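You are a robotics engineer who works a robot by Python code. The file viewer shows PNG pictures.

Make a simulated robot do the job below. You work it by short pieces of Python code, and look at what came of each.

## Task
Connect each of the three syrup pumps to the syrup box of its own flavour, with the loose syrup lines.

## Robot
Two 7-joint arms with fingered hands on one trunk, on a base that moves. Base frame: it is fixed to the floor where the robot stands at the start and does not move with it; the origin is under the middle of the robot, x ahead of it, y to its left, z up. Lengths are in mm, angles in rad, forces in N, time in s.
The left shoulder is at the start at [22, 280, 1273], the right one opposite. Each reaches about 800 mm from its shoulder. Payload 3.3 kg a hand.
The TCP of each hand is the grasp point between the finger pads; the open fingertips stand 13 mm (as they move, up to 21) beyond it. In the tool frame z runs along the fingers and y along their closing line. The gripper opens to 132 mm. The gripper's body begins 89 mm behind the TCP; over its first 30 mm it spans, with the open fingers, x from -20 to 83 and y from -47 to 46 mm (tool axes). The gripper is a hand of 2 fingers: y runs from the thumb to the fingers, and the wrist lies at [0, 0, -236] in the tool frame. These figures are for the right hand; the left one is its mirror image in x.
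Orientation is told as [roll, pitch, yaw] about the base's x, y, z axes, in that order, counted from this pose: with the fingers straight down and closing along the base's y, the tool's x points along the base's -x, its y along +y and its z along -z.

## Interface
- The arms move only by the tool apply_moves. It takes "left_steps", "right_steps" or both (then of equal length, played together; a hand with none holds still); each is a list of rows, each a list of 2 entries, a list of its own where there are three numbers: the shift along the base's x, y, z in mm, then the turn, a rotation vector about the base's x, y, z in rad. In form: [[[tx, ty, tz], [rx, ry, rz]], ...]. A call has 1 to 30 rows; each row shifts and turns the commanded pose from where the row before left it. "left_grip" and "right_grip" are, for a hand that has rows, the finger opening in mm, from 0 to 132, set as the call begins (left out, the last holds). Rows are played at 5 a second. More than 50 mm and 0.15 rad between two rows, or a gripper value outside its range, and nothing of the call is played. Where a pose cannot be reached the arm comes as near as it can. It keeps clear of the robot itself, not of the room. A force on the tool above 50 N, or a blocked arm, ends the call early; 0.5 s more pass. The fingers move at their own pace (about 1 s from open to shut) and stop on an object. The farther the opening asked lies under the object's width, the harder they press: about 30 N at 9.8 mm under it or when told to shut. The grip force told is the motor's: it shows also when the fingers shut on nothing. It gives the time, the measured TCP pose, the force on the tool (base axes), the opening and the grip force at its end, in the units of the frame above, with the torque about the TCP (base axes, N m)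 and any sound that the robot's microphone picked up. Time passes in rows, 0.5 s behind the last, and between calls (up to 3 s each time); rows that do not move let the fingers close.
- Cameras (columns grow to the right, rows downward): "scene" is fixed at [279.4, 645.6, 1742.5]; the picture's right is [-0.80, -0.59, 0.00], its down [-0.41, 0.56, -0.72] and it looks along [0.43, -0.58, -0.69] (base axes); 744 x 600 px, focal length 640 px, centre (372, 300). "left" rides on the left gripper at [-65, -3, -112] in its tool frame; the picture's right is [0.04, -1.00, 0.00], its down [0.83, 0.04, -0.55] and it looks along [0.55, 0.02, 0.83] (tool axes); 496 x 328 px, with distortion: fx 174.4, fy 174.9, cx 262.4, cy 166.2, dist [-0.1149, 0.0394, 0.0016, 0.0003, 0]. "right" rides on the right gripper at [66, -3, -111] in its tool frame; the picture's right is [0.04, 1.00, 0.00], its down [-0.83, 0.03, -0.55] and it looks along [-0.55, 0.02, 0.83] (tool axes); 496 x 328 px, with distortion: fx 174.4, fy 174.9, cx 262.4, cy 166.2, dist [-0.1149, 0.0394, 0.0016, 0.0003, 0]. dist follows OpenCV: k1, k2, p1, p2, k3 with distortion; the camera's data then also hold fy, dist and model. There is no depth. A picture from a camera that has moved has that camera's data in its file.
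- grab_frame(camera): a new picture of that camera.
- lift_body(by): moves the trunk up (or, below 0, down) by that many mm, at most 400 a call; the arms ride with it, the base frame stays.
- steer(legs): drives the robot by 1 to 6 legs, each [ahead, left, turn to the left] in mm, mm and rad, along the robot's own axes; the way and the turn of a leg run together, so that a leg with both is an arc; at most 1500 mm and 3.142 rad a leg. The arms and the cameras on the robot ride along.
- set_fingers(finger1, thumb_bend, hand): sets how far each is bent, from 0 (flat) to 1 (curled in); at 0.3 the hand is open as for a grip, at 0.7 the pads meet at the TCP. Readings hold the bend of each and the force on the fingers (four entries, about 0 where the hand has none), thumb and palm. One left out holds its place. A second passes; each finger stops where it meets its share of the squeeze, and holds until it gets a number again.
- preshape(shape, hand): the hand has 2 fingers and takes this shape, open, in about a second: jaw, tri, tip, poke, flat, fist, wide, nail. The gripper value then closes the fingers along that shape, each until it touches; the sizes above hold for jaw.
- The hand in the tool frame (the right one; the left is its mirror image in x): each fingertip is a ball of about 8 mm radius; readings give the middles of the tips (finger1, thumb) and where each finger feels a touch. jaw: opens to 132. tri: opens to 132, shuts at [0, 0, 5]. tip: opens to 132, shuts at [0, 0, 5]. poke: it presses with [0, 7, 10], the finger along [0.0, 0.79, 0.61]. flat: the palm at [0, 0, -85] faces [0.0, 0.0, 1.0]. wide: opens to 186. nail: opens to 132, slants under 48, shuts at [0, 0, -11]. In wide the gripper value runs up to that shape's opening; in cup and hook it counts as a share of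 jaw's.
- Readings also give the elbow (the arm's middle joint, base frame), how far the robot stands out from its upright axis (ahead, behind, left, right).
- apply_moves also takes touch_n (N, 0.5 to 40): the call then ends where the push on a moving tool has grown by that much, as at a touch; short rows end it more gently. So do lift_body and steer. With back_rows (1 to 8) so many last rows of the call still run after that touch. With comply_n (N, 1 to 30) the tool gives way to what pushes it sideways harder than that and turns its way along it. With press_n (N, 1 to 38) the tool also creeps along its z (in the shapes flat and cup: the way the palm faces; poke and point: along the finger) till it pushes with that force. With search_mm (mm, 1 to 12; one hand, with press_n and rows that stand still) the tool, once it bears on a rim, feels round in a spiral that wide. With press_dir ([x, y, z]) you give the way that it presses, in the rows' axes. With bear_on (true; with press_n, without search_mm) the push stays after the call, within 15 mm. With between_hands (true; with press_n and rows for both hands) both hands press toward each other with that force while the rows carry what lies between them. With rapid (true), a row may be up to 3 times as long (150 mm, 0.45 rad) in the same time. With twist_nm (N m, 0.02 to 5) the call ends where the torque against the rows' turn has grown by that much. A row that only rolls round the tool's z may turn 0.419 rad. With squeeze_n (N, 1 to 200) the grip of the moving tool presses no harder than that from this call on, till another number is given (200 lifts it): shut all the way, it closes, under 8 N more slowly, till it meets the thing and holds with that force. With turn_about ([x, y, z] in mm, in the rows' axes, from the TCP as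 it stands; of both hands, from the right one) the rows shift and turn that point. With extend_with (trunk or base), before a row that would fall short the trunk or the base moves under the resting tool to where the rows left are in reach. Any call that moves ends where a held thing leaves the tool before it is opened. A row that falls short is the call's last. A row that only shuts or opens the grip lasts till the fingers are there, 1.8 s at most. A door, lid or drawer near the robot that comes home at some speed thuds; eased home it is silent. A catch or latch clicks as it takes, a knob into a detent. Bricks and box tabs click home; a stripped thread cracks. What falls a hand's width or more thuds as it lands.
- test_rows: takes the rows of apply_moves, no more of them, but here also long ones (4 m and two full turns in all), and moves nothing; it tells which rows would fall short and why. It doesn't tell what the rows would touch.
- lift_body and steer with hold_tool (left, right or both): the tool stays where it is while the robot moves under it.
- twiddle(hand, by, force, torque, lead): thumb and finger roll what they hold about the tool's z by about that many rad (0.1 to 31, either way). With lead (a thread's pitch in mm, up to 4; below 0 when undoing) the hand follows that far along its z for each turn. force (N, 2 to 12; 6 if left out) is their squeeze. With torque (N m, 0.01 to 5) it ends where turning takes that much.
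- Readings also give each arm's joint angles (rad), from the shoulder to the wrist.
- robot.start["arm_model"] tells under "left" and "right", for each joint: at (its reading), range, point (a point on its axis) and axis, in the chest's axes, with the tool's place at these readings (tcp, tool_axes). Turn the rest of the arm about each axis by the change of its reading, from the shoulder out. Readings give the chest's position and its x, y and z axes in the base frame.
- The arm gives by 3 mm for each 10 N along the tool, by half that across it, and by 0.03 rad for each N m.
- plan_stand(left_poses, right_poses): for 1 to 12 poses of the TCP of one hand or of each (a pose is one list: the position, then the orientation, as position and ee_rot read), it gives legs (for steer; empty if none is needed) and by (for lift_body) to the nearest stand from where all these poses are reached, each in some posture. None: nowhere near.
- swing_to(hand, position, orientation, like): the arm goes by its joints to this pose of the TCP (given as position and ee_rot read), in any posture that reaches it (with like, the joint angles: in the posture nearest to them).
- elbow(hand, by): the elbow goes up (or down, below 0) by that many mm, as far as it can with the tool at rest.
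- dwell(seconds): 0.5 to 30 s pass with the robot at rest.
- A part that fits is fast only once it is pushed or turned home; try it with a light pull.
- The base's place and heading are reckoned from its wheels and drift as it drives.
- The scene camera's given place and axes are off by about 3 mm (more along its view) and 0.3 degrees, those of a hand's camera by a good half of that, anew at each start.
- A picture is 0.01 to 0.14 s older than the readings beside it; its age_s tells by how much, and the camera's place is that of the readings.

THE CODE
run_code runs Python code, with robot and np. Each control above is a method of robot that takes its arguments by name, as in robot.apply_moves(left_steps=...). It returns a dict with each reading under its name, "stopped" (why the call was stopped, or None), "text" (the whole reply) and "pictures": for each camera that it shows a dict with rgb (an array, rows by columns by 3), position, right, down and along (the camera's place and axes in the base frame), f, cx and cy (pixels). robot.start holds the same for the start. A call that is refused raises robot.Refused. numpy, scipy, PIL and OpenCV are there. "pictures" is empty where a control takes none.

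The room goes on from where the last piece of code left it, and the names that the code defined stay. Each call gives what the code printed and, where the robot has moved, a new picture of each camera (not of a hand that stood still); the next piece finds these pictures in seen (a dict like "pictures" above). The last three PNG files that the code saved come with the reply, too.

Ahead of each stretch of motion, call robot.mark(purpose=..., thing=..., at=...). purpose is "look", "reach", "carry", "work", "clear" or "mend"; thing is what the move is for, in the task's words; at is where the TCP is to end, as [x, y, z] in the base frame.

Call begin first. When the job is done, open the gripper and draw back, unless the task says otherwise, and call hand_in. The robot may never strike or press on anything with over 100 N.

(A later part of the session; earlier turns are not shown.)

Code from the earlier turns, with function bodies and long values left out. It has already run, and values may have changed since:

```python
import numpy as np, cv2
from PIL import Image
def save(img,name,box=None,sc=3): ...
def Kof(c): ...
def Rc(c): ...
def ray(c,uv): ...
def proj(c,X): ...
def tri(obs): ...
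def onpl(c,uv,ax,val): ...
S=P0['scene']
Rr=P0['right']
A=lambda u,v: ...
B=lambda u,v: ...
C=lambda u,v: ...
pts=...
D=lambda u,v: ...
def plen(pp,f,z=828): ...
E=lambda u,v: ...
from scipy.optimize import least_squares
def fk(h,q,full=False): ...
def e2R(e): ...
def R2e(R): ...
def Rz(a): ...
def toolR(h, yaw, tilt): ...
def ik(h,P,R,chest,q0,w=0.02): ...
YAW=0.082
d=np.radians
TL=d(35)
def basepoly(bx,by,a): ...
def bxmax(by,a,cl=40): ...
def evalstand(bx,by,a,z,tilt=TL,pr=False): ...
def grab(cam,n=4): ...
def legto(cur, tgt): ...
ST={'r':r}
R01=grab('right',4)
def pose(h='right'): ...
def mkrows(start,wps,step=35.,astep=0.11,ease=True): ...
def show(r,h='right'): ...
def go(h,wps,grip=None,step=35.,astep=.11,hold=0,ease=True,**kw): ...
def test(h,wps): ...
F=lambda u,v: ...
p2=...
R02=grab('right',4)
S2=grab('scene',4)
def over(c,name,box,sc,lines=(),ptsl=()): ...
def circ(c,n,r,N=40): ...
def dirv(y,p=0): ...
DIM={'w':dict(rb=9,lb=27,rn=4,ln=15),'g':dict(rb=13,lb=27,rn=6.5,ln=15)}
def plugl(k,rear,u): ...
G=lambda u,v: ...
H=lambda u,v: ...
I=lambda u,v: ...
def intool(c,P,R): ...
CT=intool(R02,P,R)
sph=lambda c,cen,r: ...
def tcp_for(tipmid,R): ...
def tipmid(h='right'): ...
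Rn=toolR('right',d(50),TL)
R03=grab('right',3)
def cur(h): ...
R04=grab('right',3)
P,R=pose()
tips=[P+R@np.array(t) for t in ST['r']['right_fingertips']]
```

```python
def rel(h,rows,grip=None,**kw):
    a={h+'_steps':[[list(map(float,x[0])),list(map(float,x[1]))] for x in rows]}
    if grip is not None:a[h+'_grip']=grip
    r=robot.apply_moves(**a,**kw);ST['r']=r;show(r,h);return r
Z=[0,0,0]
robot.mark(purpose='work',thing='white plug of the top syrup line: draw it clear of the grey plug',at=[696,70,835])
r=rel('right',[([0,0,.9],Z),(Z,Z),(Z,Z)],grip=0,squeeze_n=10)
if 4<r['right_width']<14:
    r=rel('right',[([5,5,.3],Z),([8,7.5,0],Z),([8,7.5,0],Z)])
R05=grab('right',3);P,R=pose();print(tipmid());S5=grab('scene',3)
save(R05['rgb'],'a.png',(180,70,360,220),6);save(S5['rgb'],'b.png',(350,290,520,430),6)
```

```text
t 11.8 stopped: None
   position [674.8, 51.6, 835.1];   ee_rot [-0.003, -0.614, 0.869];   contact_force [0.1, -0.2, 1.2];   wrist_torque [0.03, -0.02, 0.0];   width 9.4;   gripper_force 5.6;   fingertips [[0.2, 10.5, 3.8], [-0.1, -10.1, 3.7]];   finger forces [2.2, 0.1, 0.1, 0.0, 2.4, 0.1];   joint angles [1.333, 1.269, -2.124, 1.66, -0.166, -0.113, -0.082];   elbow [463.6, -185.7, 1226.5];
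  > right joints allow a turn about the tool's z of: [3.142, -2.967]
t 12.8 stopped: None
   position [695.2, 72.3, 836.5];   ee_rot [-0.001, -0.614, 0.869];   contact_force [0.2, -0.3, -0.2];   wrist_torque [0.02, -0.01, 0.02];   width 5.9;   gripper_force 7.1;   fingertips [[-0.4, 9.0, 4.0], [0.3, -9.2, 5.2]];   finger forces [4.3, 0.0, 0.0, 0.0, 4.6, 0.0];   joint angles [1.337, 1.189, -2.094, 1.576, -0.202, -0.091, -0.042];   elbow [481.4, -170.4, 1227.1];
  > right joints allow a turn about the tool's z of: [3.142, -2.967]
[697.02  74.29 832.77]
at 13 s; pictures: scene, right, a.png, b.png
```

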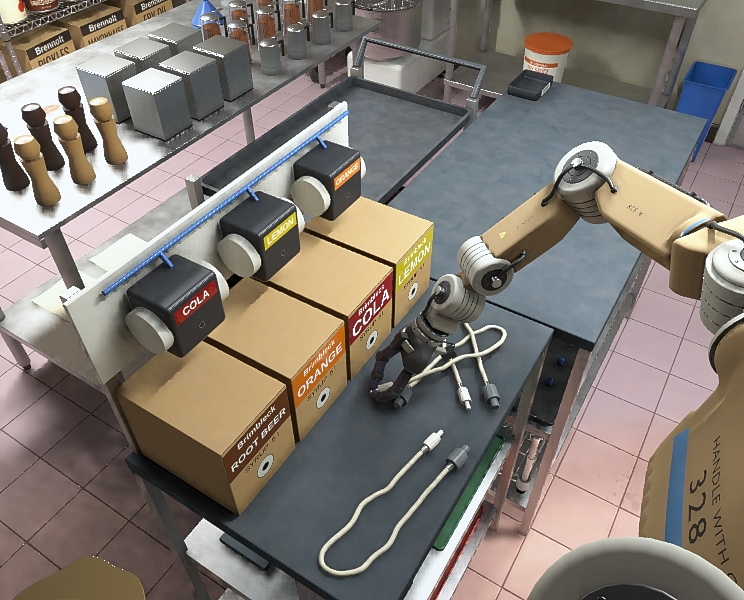

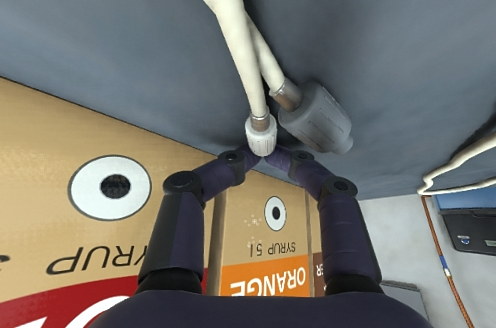

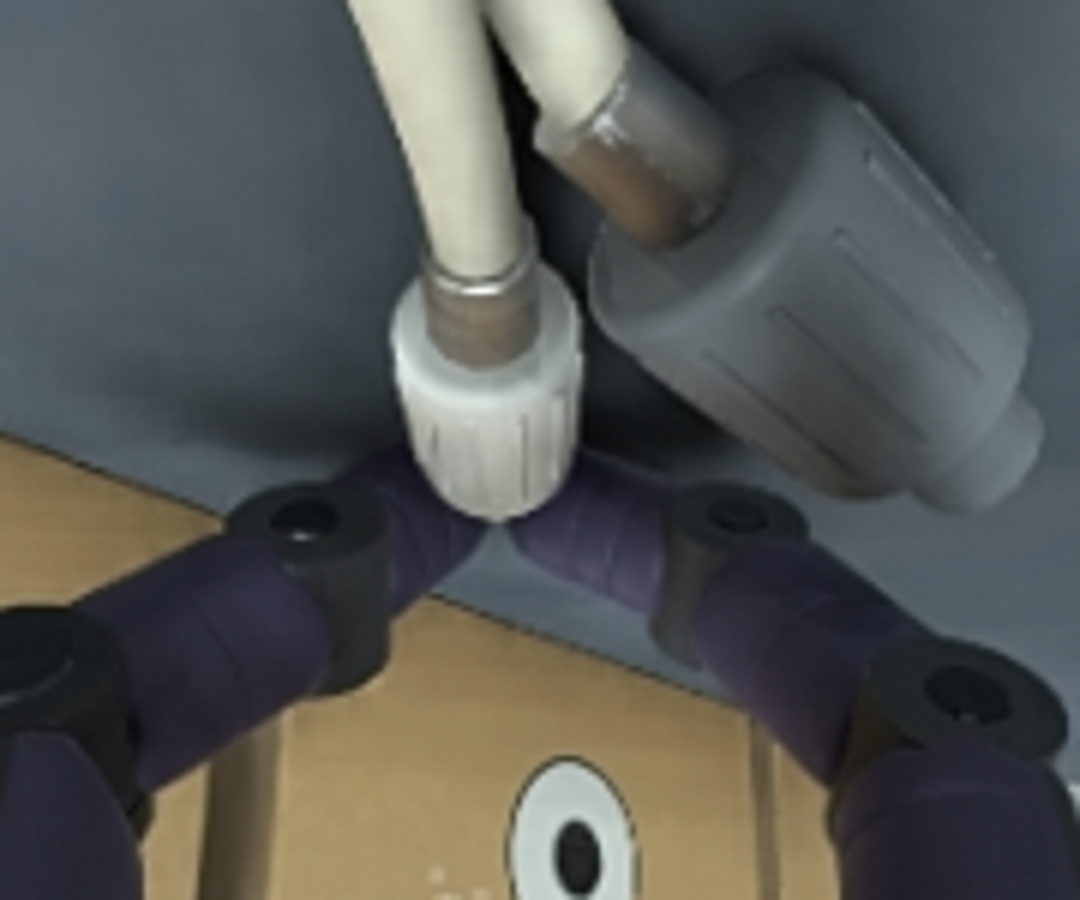

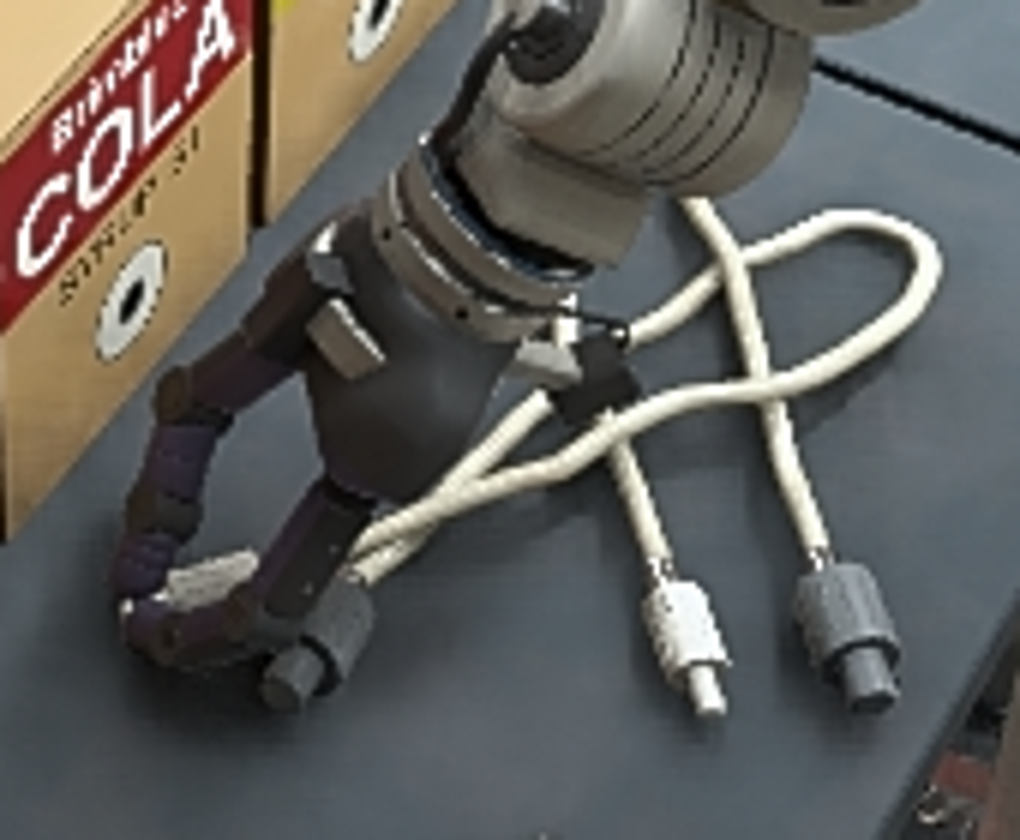

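```python
J=lambda u,v:(180+u/6-.5,70+v/6-.5)
K_=lambda u,v:(350+u/6-.5,290+v/6-.5)
print('g2 rear',onpl(R05,J(700,200),2,834.5),'nose',*tri([(R05,J(977,455)),(S5,K_(283,683))]))
print('w2 rear',onpl(R05,J(485,335),2,831.5))
def fitplug(k,views,x0,zr=None):
    # views: [(cam,[silhouette pixels])]; fits rear xyz,yaw,pitch by distance of the pixel rays to the plug's surface
    D_=DIM[k];rays=[ray(c,uv) for c,uvs in views for uv in uvs]
    O=np.array([a for a,b in rays]);V=np.array([b for a,b in rays])
    def sd(X,rear,u):
        q=X-rear;a=q@u;rr=np.linalg.norm(q-a[...,None]*u,axis=-1)
        def cyl(a0,a1,r0,e):
            dx=np.maximum(a0+e-a,a-a1+e);dy=rr-r0+e
            return np.minimum(np.maximum(dx,dy),0)+np.hypot(np.maximum(dx,0),np.maximum(dy,0))-e
        return np.minimum(cyl(0,D_['lb'],D_['rb'],1.),cyl(0,D_['lb']+D_['ln'],D_['rn'],.7))
    def f(x):
        u=dirv(x[3],x[4]);t0=np.sum((x[:3]+20*u-O)*V,1)
        X=O[:,None]+(t0[:,None]+np.linspace(-40,40,321))[...,None]*V[:,None]
        res=sd(X,x[:3],u).min(1)
        if zr is not None: res=np.r_[res,(x[2]+13*u[2]-zr)*1.,x[4]*3]
        return res
    o=least_squares(f,x0,x_scale=[1,1,1,.03,.03],diff_step=None);return o.x,np.sqrt(np.mean(o.fun**2))
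gs=[J(*p) for p in [(590,290),(610,340),(700,408),(800,478),(860,497),(960,513),(1020,485),(1043,435),(1029,345),(990,250),(900,135),(850,90),(795,66)]]
xg,e=fitplug('g',[(R05,gs)],[645,30,835,d(90),d(5)],zr=835.8);print(xg[:3],np.degrees(xg[3:]),e)
ws=[J(*p) for p in [(391,340),(400,400),(420,470),(450,505),(500,522),(545,508),(574,460),(582,380),(580,315),(555,275),(405,292)]]
xw,e=fitplug('w',[(R05,ws)],[675,45,831,d(52),0],zr=831.5);print(xw[:3],np.degrees(xw[3:]),e)
over(R05,'a.png',(180,70,360,220),6,plugl('g',xg[:3],dirv(*xg[3:]))+plugl('w',xw[:3],dirv(*xw[3:])))
over(S5,'b.png',(350,340,450,430),10,plugl('g',xg[:3],dirv(*xg[3:]))+plugl('w',xw[:3],dirv(*xw[3:])))
```

```text
g2 rear [649.59  36.17 834.5 ] nose [644.12  75.84 842.53] [3.22 3.22]
w2 rear [676.68  43.79 831.5 ]
[649.91  37.67 833.34] [102.1    9.25] 0.2855841008212438
[674.91  41.72 832.74] [53.86 -4.13] 0.26016316947171303
at 13 s; pictures: a.png, b.png
```

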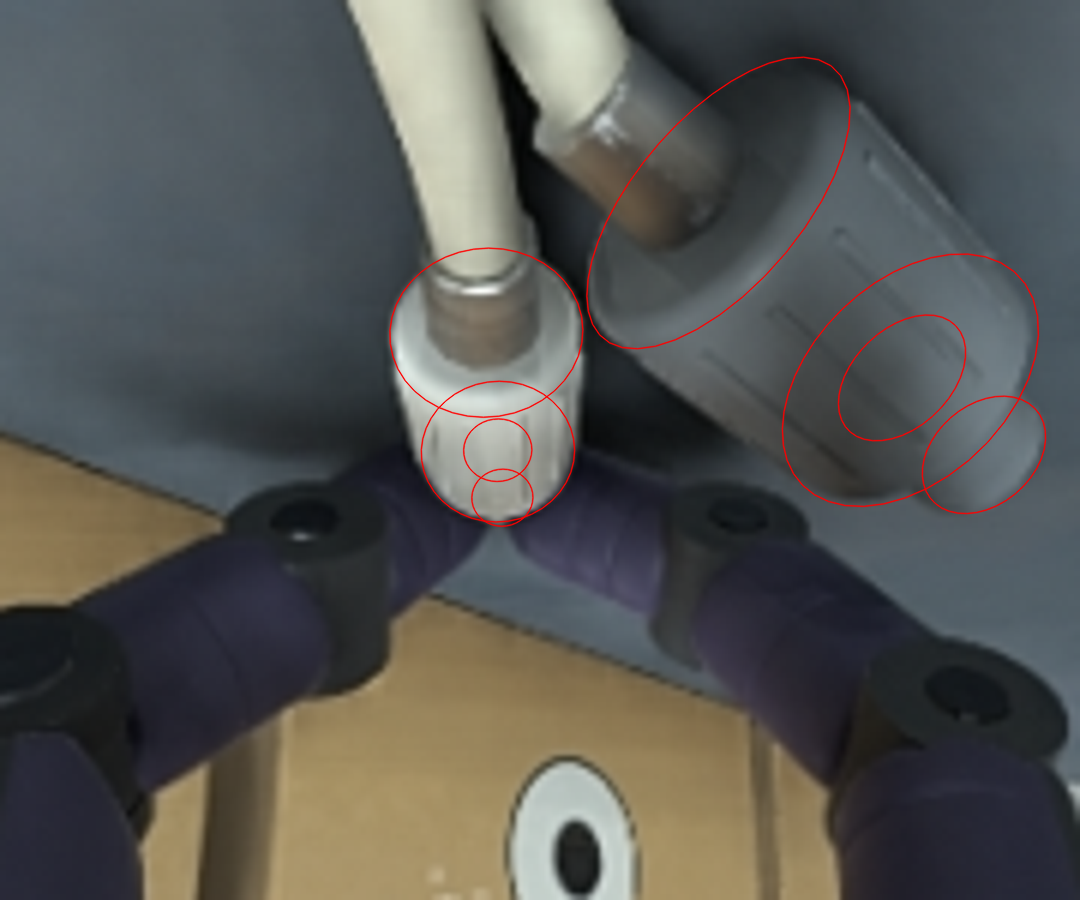

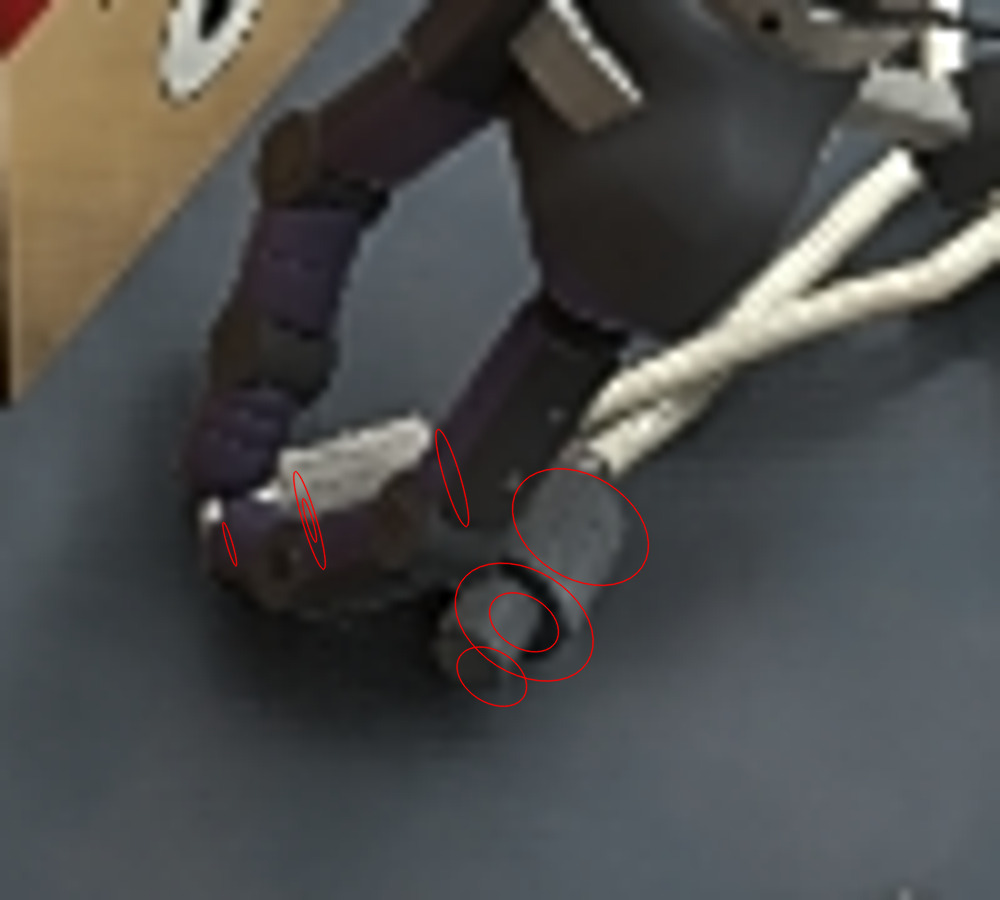

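```python
P,R=pose();piv=np.array([659,20,P[2]])
wps=[(piv+Rz(-a)@(P-piv)+[0,0,h],Rz(-a)@R) for a,h in ((d(9),1.5),(d(18),1.5),(d(27),0))]
r=go('right',wps,step=10,astep=.1)
R06=grab('right',3);P,R=pose();print(tipmid());S6=grab('scene',3)
save(R06['rgb'],'a.png',(180,70,400,220),5);save(S6['rgb'],'b.png',(350,290,520,430),6)
```

```text
t 15.1 stopped: None
   position [716.6, 49.8, 837.0];   ee_rot [-0.005, -0.615, 0.4];   contact_force [0.2, -0.2, 3.6];   wrist_torque [-0.01, 0.03, 0.01];   width 1.1;   gripper_force 9.8;   fingertips [[-0.4, 5.0, 2.6], [0.0, -3.7, 3.0]];   finger forces [0.1, 0.0, 0.1, 0.1, 0.1, 0.0];   joint angles [1.288, 1.159, -2.002, 1.656, -0.305, -0.469, 0.386];   elbow [481.1, -161.0, 1221.7];
  > right joints allow a turn about the tool's z of: [2.793, -3.491]
[717.99  51.08 834.83]
at 15 s; pictures: scene, right, a.png, b.png
```

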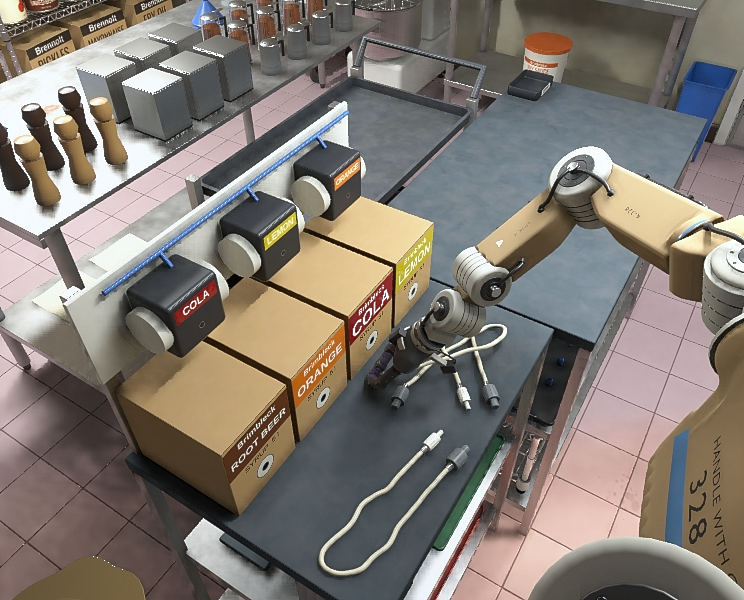

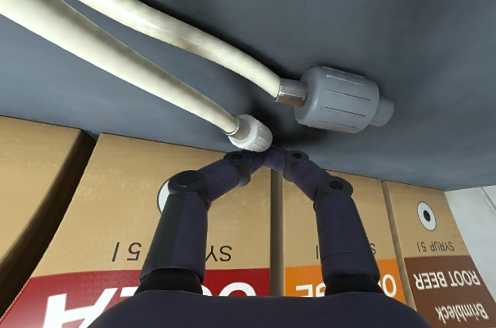

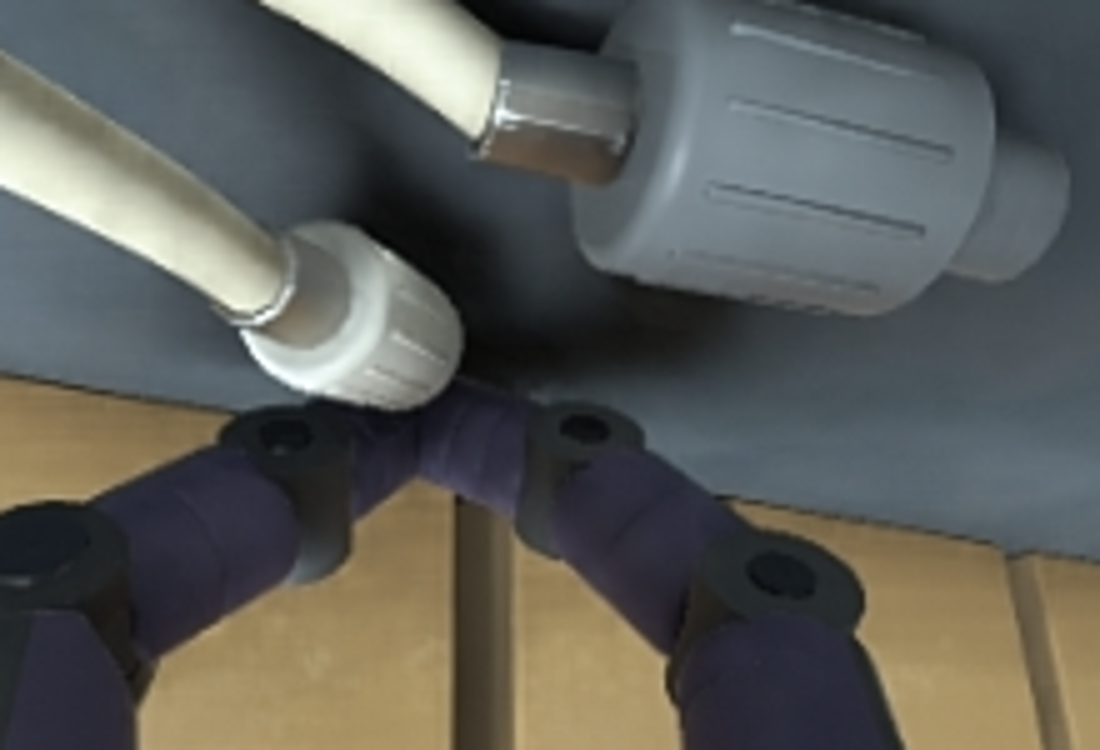

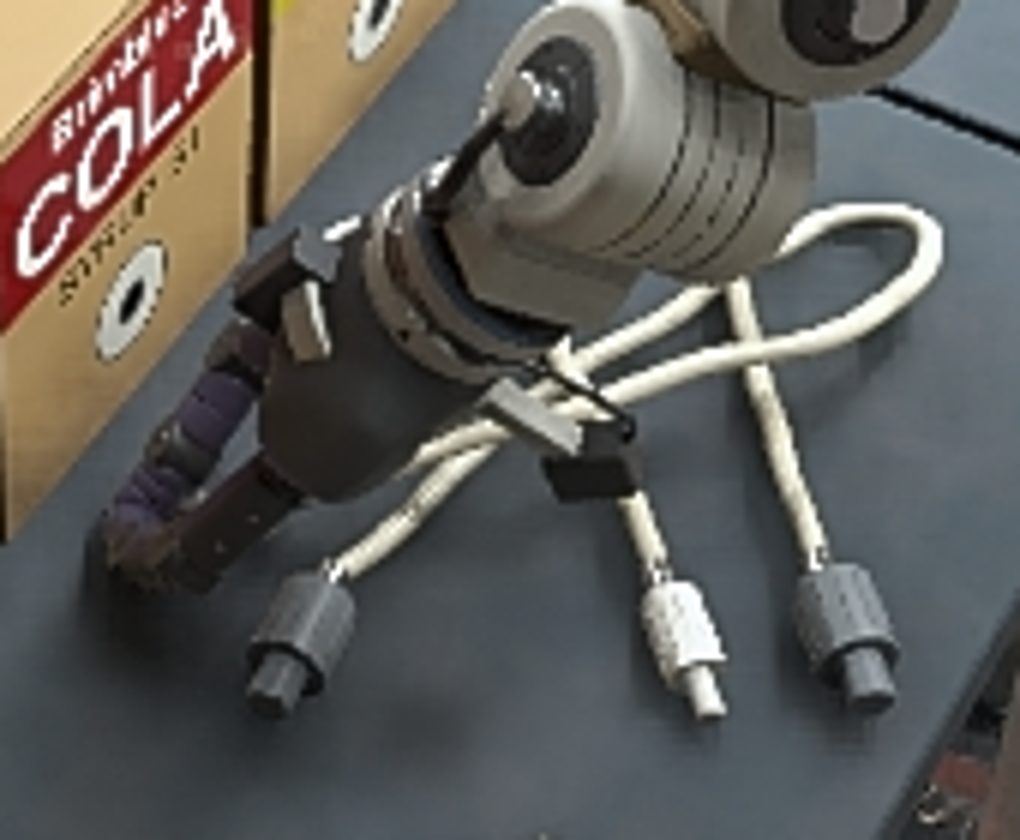

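```python
robot.mark(purpose='reach',thing='white plug of the top syrup line: grip its body',at=[700,35,836])
r=rel('right',[([0,0,1.5],Z),(Z,Z)],grip=30)
R07=grab('right',3);P,R=pose();print(tipmid());S7=grab('scene',3)
save(R07['rgb'],'a.png',(180,70,360,220),6)
```

```text
t 16.2 stopped: None
   position [715.2, 49.1, 837.7];   ee_rot [-0.007, -0.614, 0.402];   contact_force [1.0, -0.1, 0.4];   wrist_torque [-0.02, 0.01, 0.01];   width 30.7;   gripper_force 0.0;   fingertips [[0.2, 24.3, 5.1], [-0.4, -23.9, 5.9]];   finger forces [0.0, 0.1, 0.1, 0.0, 0.1, 0.1];   joint angles [1.29, 1.161, -2.002, 1.66, -0.311, -0.469, 0.386];   elbow [480.1, -164.3, 1221.0];
  > right joints allow a turn about the tool's z of: [2.793, -3.491]
[718.13  50.52 833.26]
at 17 s; pictures: scene, right, a.png
```

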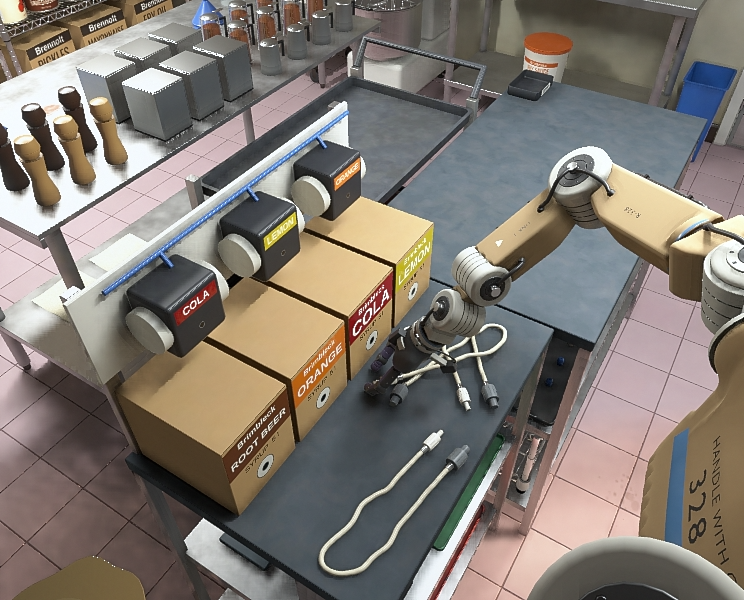

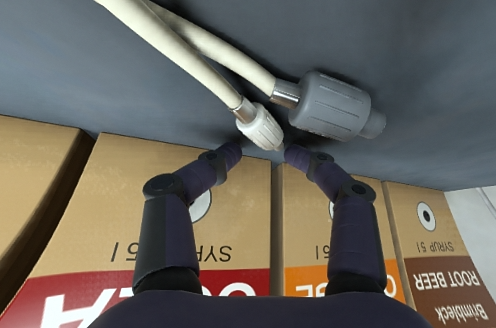

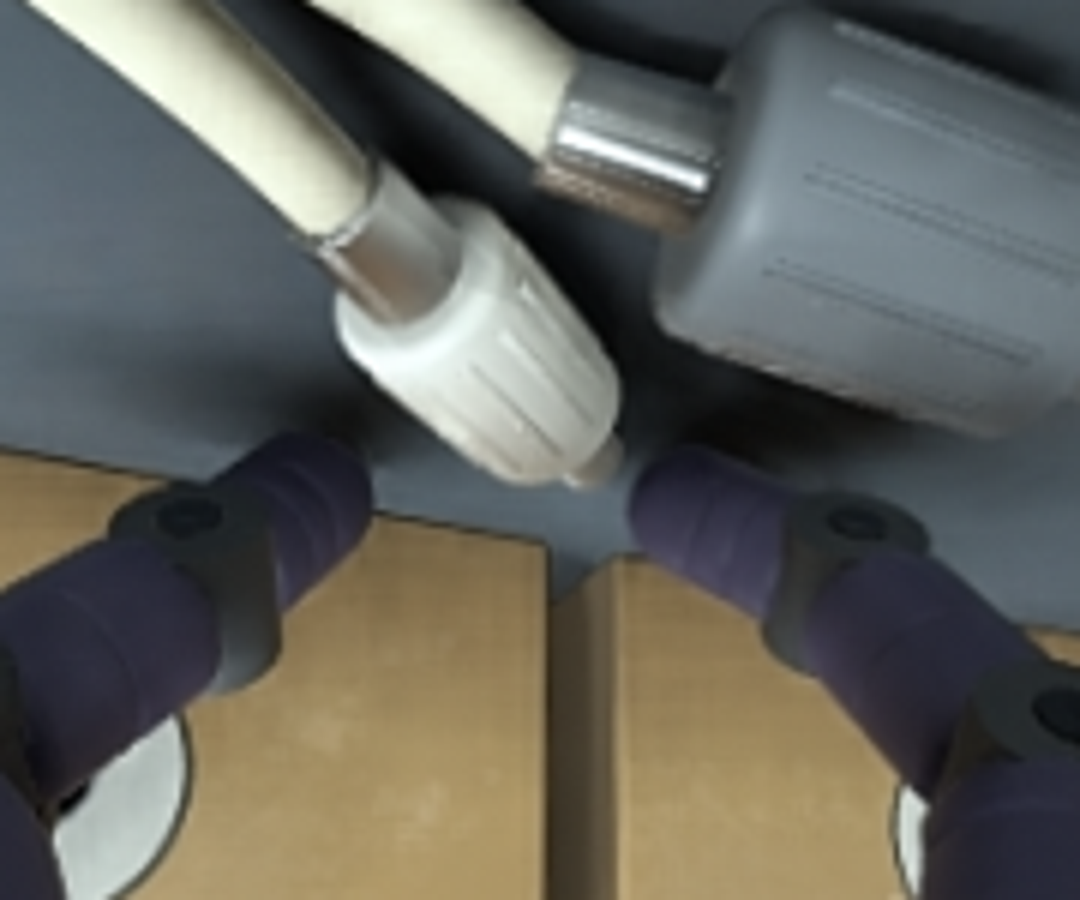

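```python
R07=grab('right',4)
L_=lambda u,v:(200+u/5-.5,60+v/5-.5)
save(R07['rgb'],'c.png',(200,60,400,170),5)
ws=[J(*p) for p in [(335,320),(350,358),(420,418),(490,472),(535,485),(585,489),(612,478),(622,455),(620,395),(570,305),(510,228),(470,200)]]
xw,e=fitplug('w',[(R07,ws)],[685,35,831,d(50),0],zr=831.3);print(xw[:3],np.degrees(xw[3:]),e)
over(R07,'a.png',(180,70,360,220),6,plugl('w',xw[:3],dirv(*xw[3:])))
```

```text
[681.12  25.8  832.34] [51.45 -3.25] 0.20782546926886725
at 17 s; pictures: c.png, a.png
```

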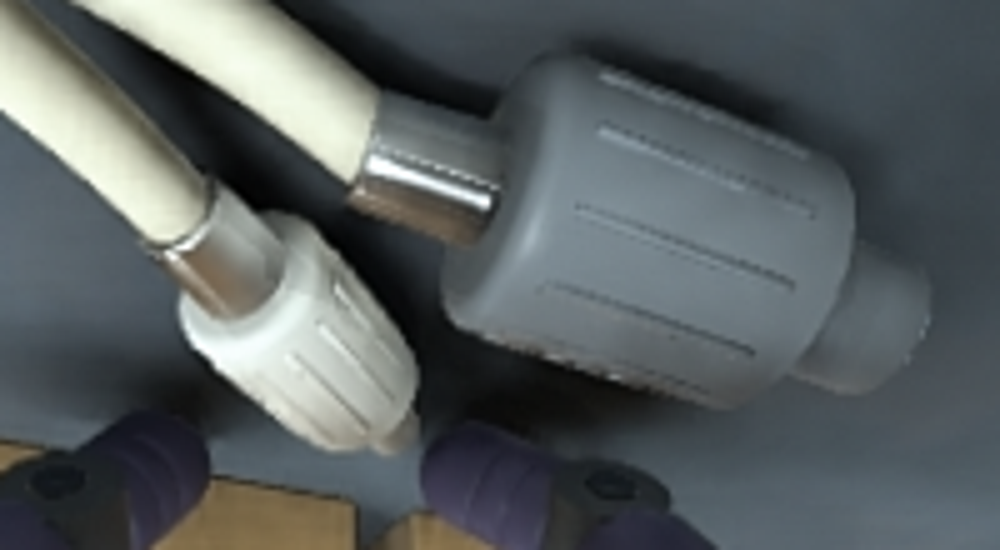

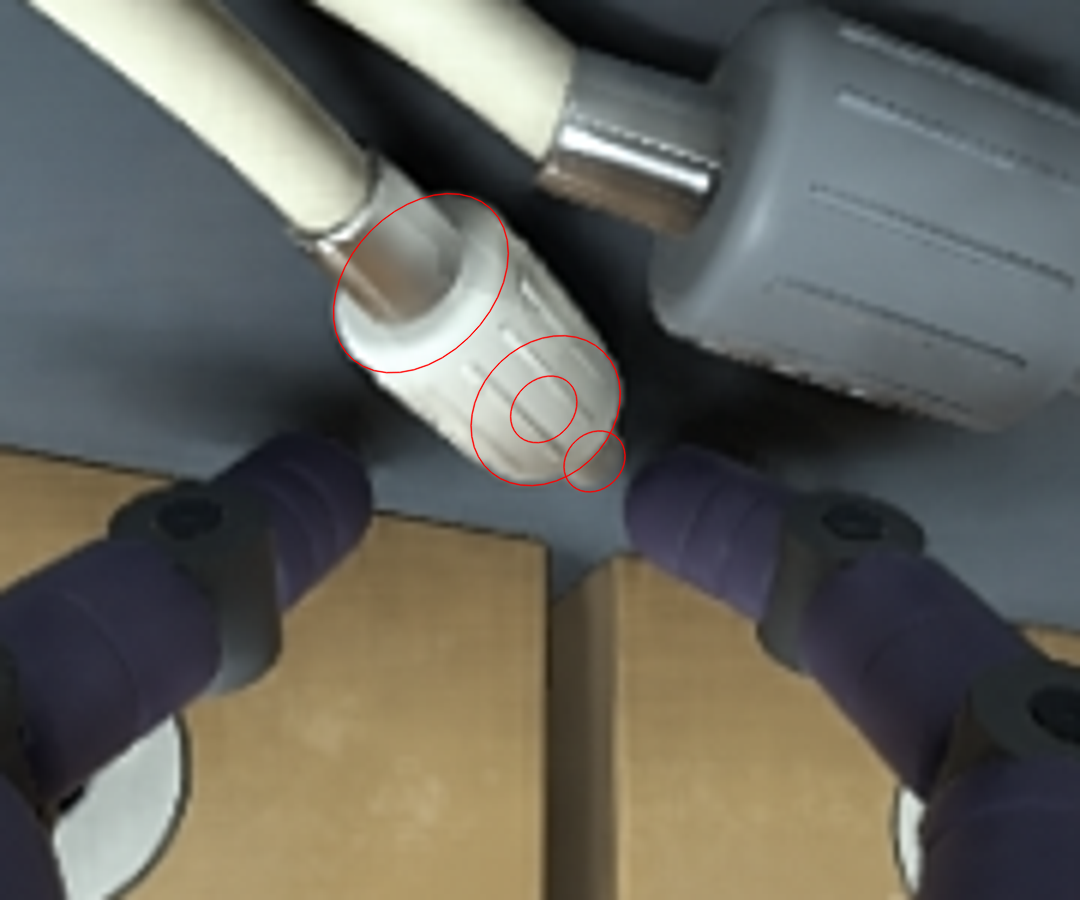

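```python
gs=[L_(*p) for p in [(441,290),(452,325),(560,362),(700,405),(735,407),(850,393),(905,365),(930,300),(853,200),(835,160),(700,105),(590,57),(555,52)]]
xg,e=fitplug('g',[(R07,gs)],[650,38,834,d(100),d(5)],zr=835.8);print(xg[:3],np.degrees(xg[3:]),e)
def fingerballs(w,side):
    # (centre in tool frame, radius) along one finger for opening w
    ty=w/2+8
    if side>0: k=np.array([0,ty+19-0.06*w,-11.]);m=np.array([0,47+0.17*w,-44.])
    else: k=np.array([0,-(ty+15-0.14*w),-13.5]);m=np.array([0,-(47+0.17*w),-44.])
    t=np.array([0,side*ty,5.])
    return [(t+(k-t)*a,8+2.5*a) for a in np.linspace(0,1,6)]+[(k+(m-k)*a,10.5+1.5*a) for a in np.linspace(.2,1,5)]
def sdplug(k,X,rear,u):
    D_=DIM[k];q=X-rear;a=q@u;rr=np.linalg.norm(q-a*u)
    def cyl(a0,a1,r0):
        dx=max(a0-a,a-a1);dy=rr-r0;return min(max(dx,dy),0)+np.hypot(max(dx,0),max(dy,0))
    return min(cyl(0,D_['lb'],D_['rb']),cyl(0,D_['lb']+D_['ln'],D_['rn']),cyl(-12,0,5))
def clear(tm,R,w,k,x):
    P=tcp_for(tm,R);return min(sdplug(k,P+R@c,x[:3],dirv(*x[3:]))-r for sd_ in (1,-1) for c,r in fingerballs(w,sd_))
uw=dirv(*xw[3:])
for u in (14,17):
  for yw in (35,42,50):
    print(u,yw,[round(clear(xw[:3]+u*uw+off*np.array([.78,-.62,0]),toolR('right',d(yw),TL),22,'g',xg),1) for off in (0,5,10)])
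```

```text
[656.76  40.56 833.94] [100.46   7.11] 0.30875993849688305
14 35 [np.float64(-11.9), np.float64(-9.1), np.float64(-6.2)]
14 42 [np.float64(-13.7), np.float64(-11.4), np.float64(-8.7)]
14 50 [np.float64(-14.6), np.float64(-12.9), np.float64(-10.7)]
17 35 [np.float64(-10.4), np.float64(-7.5), np.float64(-5.1)]
17 42 [np.float64(-12.7), np.float64(-10.0), np.float64(-7.1)]
17 50 [np.float64(-14.1), np.float64(-12.0), np.float64(-9.5)]
at 17 s; pictures: none, as the robot has not moved
```

```python
Ra=toolR('right',d(38),TL);Rb=toolR('right',d(50),TL)
g=xw[:3]+15*uw
r=go('right',[(tcp_for([706,56,831.6],Ra),Ra),(tcp_for([g[0]+.8,g[1]-.6,831.2],Rb),Rb)],grip=27,step=8,astep=.1,touch_n=6)
R08=grab('right',3);P,R=pose();print(tipmid());S8=grab('scene',3)
save(R08['rgb'],'a.png',(180,70,360,220),6);save(S8['rgb'],'b.png',(350,290,520,430),6)
```

```text
t 18.7 stopped: None
   position [690.2, 34.8, 835.8];   ee_rot [0.002, -0.612, 0.867];   contact_force [0.9, 0.6, 0.3];   wrist_torque [0.0, 0.0, -0.02];   width 29.2;   gripper_force 0.2;   fingertips [[0.0, 22.3, 4.4], [0.3, -22.2, 4.1]];   finger forces [0.2, 0.0, 0.0, 0.1, 0.0, 0.1];   joint angles [1.307, 1.271, -2.094, 1.569, -0.171, -0.024, -0.103];   elbow [465.6, -189.3, 1231.4];
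  > right joints allow a turn about the tool's z of: [3.142, -2.967]
[691.66  36.61 832.24]
at 19 s; pictures: scene, right, a.png, b.png
```

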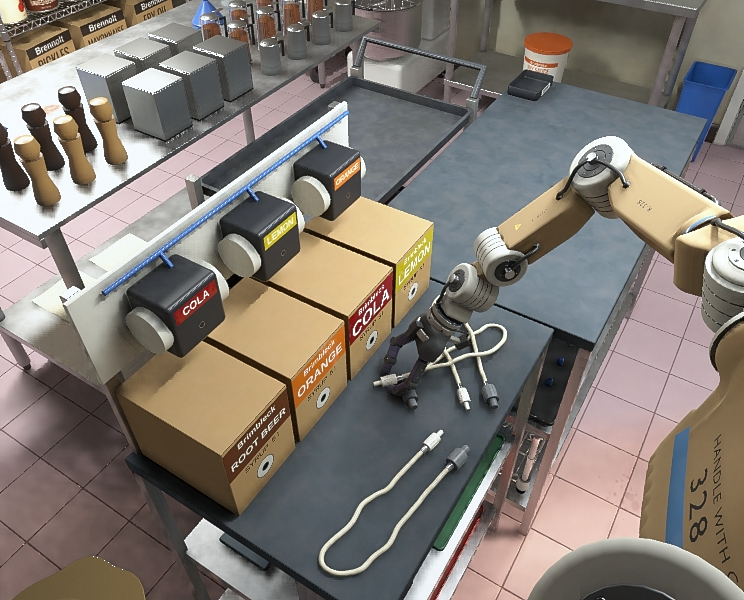

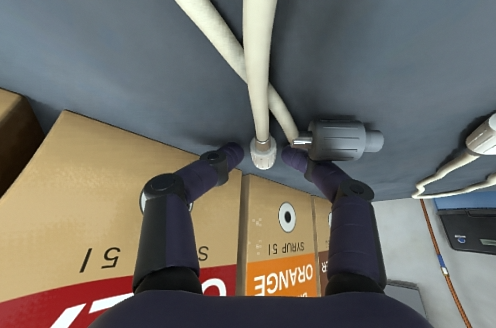

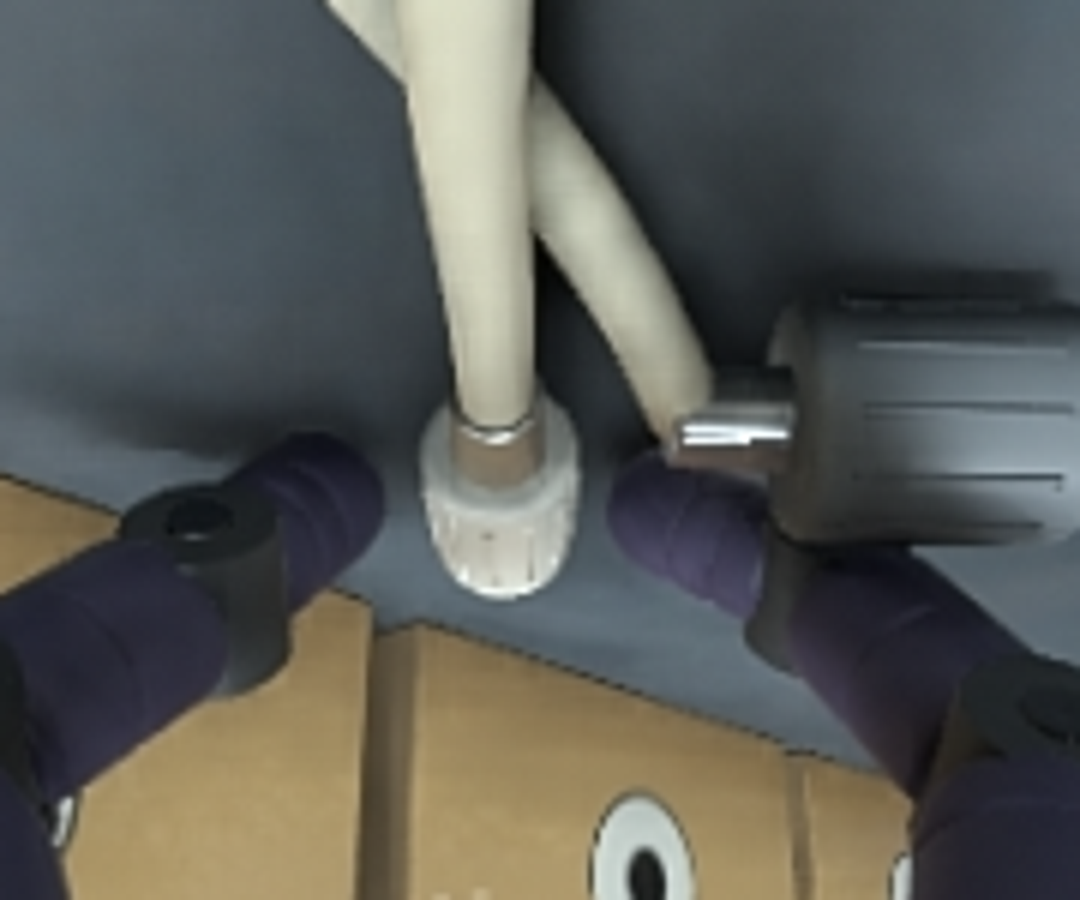

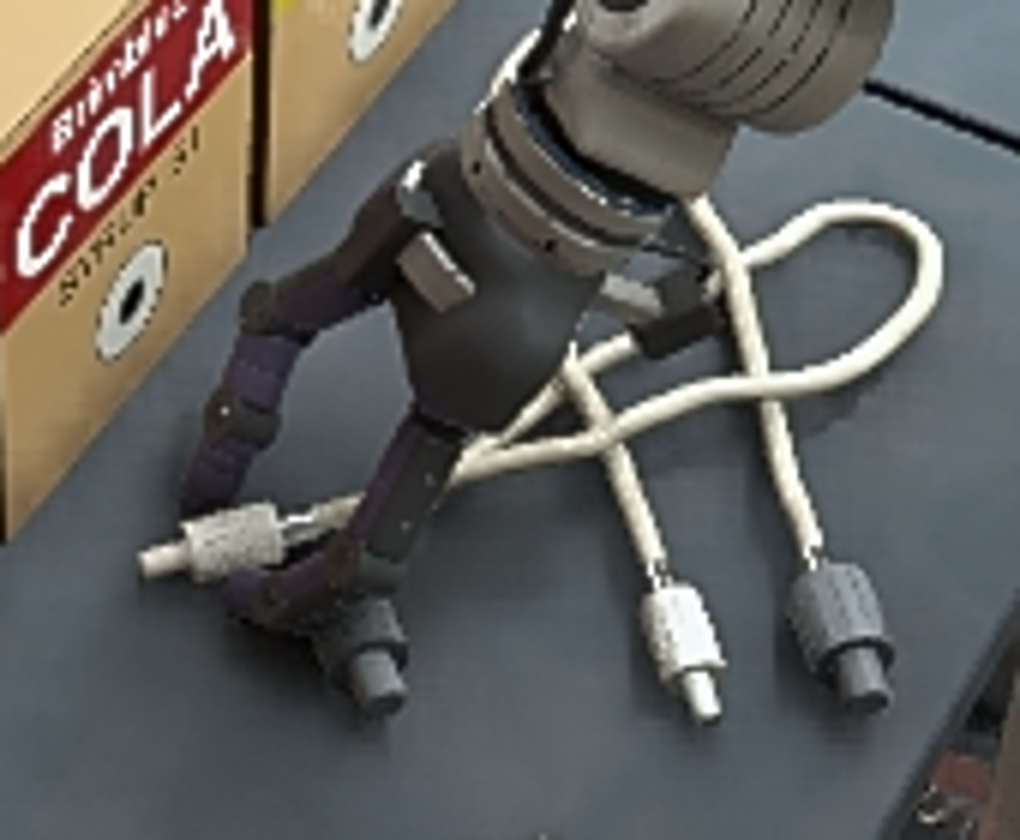

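```python
ws=[J(*p) for p in [(419,470),(424,510),(437,560),(462,590),(502,601),(545,585),(567,550),(578,500),(581,460),(570,425),(432,425)]]
xw,e=fitplug('w',[(R08,ws)],[681,26,831,d(50),0],zr=831.3);print(xw[:3],np.degrees(xw[3:]),e)
uw=dirv(*xw[3:]);q=tipmid()-xw[:3];print('along',q@uw,'off',q-(q@uw)*uw)
over(R08,'a.png',(180,70,360,220),6,plugl('w',xw[:3],dirv(*xw[3:]))+[sph(R08,P+R@np.array(t),8) for t in ST['r']['right_fingertips']])
```

```text
[681.05  24.66 832.26] [51.67 -3.13] 0.2241152703229823
along 15.926141760310976 off [ 0.74 -0.53  0.84]
at 19 s; pictures: a.png
```

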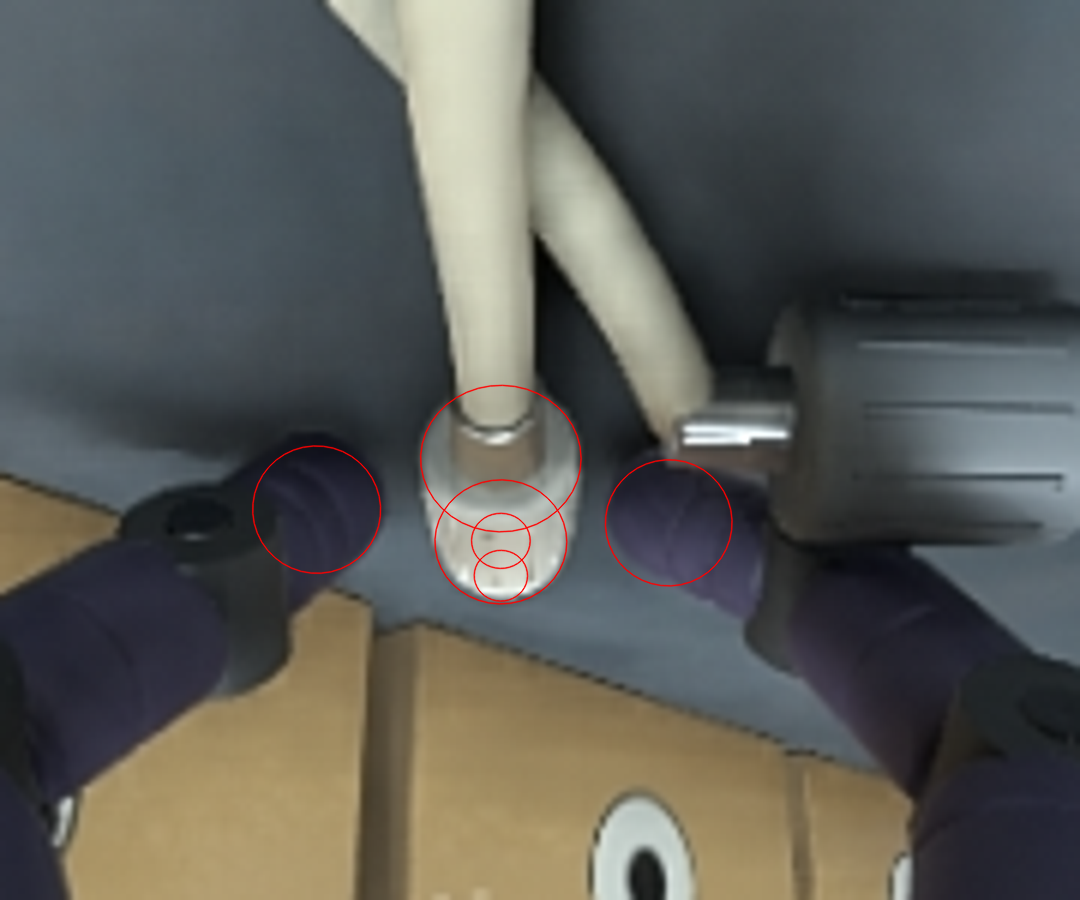

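```python
r=rel('right',[([-1.2,-.6,-1.6],Z)])
r=rel('right',[(Z,Z),(Z,Z)],grip=0,squeeze_n=200)
R09=grab('right',3);P,R=pose();print(tipmid())
save(R09['rgb'],'a.png',(200,90,320,200),8)
```

```text
t 19.1 stopped: None
   position [689.9, 36.1, 834.8];   ee_rot [0.002, -0.613, 0.865];   contact_force [0.4, -0.4, 2.8];   wrist_torque [0.0, -0.01, -0.02];   width 29.2;   gripper_force 0.1;   fingertips [[0.0, 22.3, 4.4], [0.3, -22.2, 4.1]];   finger forces [0.7, 0.0, 0.0, 0.1, 1.7, 0.0];   joint angles [1.304, 1.269, -2.094, 1.567, -0.166, -0.024, -0.103];   elbow [465.6, -189.3, 1231.4];
  > right joints allow a turn about the tool's z of: [3.142, -2.967]
t 20.0 stopped: None
   position [690.1, 34.3, 834.8];   ee_rot [-0.001, -0.614, 0.865];   contact_force [0.6, -1.0, 3.8];   wrist_torque [0.01, -0.05, -0.04];   width 15.7;   gripper_force 9.7;   fingertips [[0.0, 16.1, 4.7], [0.7, -16.2, 5.3]];   finger forces [2.0, 0.1, 0.0, 0.0, 4.0, 0.0];   joint angles [1.302, 1.271, -2.094, 1.569, -0.164, -0.028, -0.105];   elbow [465.6, -189.3, 1231.4];
  > right joints allow a turn about the tool's z of: [3.142, -2.967]
[691.82  36.24 830.51]
at 20 s; pictures: scene, right, a.png
```

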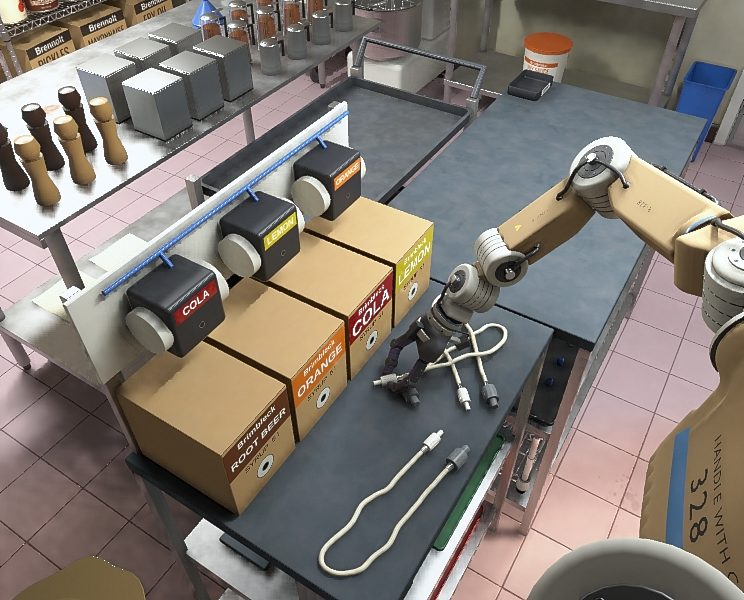

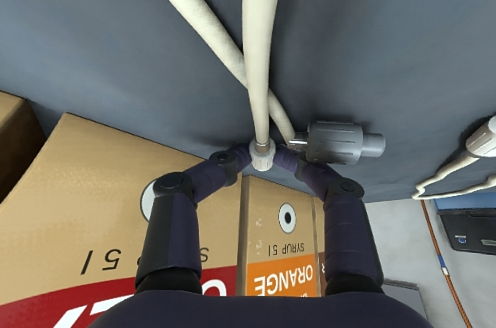

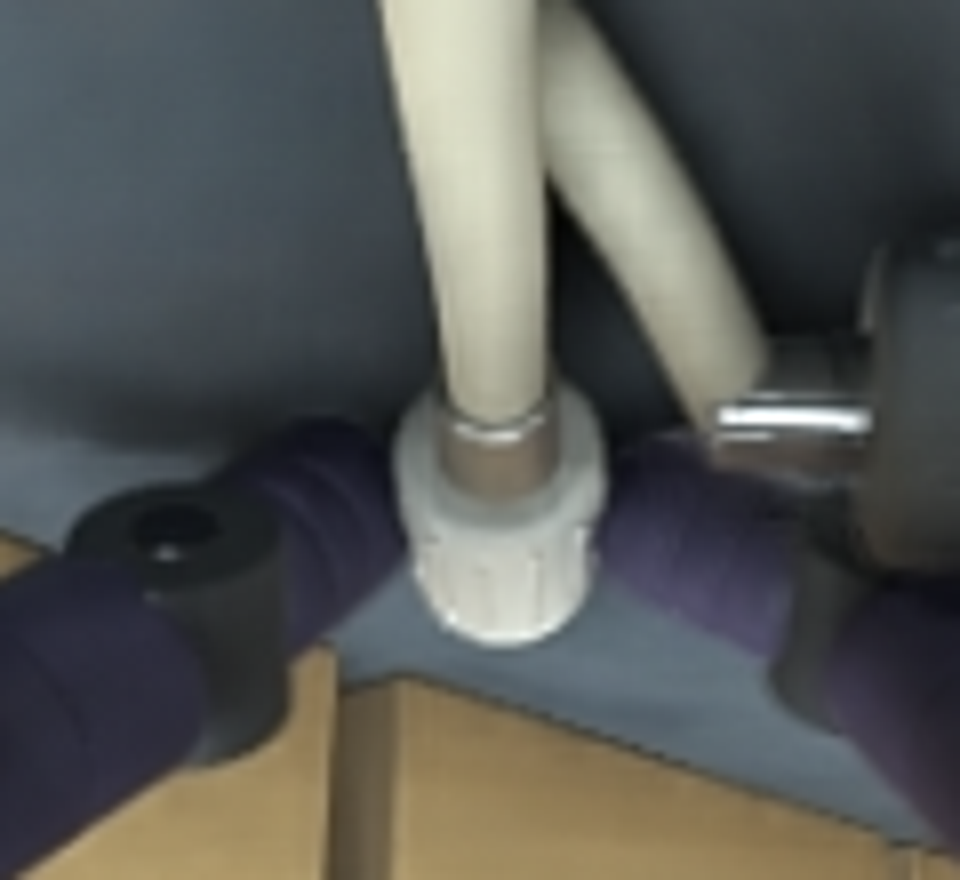

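```python
robot.mark(purpose='carry',thing='white plug of the first line to the orange pump',at=[870,-104,1080])
r=rel('right',[([0,0,3],Z),([0,0,7],Z),([0,-2,14],Z)])
assert r['right_width']>12
R1=toolR('right',d(42),TL);R2=toolR('right',d(20),TL);RI=toolR('right',YAW,TL)
r=go('right',[(np.array([684,5,925.]),R1),(np.array([700,-70,1035.]),R2),(tcp_for([790,-110,1077],RI),RI)],step=32)
R10=grab('right',4);P,R=pose();print(tipmid());S10=grab('scene',3)
save(R10['rgb'],'a.png',(190,90,340,240),7);save(S10['rgb'],'b.png',(280,120,560,430),4)
```

```text
t 21.5 stopped: None
   position [688.8, 31.5, 857.7];   ee_rot [0.001, -0.613, 0.866];   contact_force [-0.7, -0.7, -0.4];   wrist_torque [-0.01, 0.02, 0.01];   width 14.7;   gripper_force 13.1;   fingertips [[-0.4, 13.1, 4.0], [-0.5, -13.5, 3.9]];   finger forces [9.6, 0.0, 0.0, 0.0, 9.6, 0.0];   joint angles [1.367, 1.328, -2.068, 1.634, -0.255, -0.035, -0.112];   elbow [457.9, -197.8, 1241.6];
  > right joints allow a turn about the tool's z of: [3.142, -2.967]
t 23.3 stopped: stopped in row 7 (right hand): the held thing left the tool; the commanded pose is now the measured one
   position [691.4, -36.6, 993.2];   ee_rot [0.004, -0.611, 0.517];   contact_force [0.4, 0.5, -0.6];   wrist_torque [0.0, 0.01, -0.02];   width 0.0;   gripper_force 13.6;   fingertips [[0.0, 7.0, 6.4], [-0.8, -7.6, 4.8]];   finger forces [0.1, 0.0, 0.0, 0.0, 0.1, 0.0];   joint angles [1.667, 1.667, -1.744, 1.957, -0.894, -0.194, 0.209];   elbow [384.8, -259.0, 1263.5];
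  > right joints allow a turn about the tool's z of: [2.793, -3.142]
  > heard: thud
  > stopped in row 7 (right hand): the held thing left the tool; the commanded pose is now the measured one
[694.62 -35.09 988.84]
at 24 s; pictures: scene, right, a.png, b.png
```

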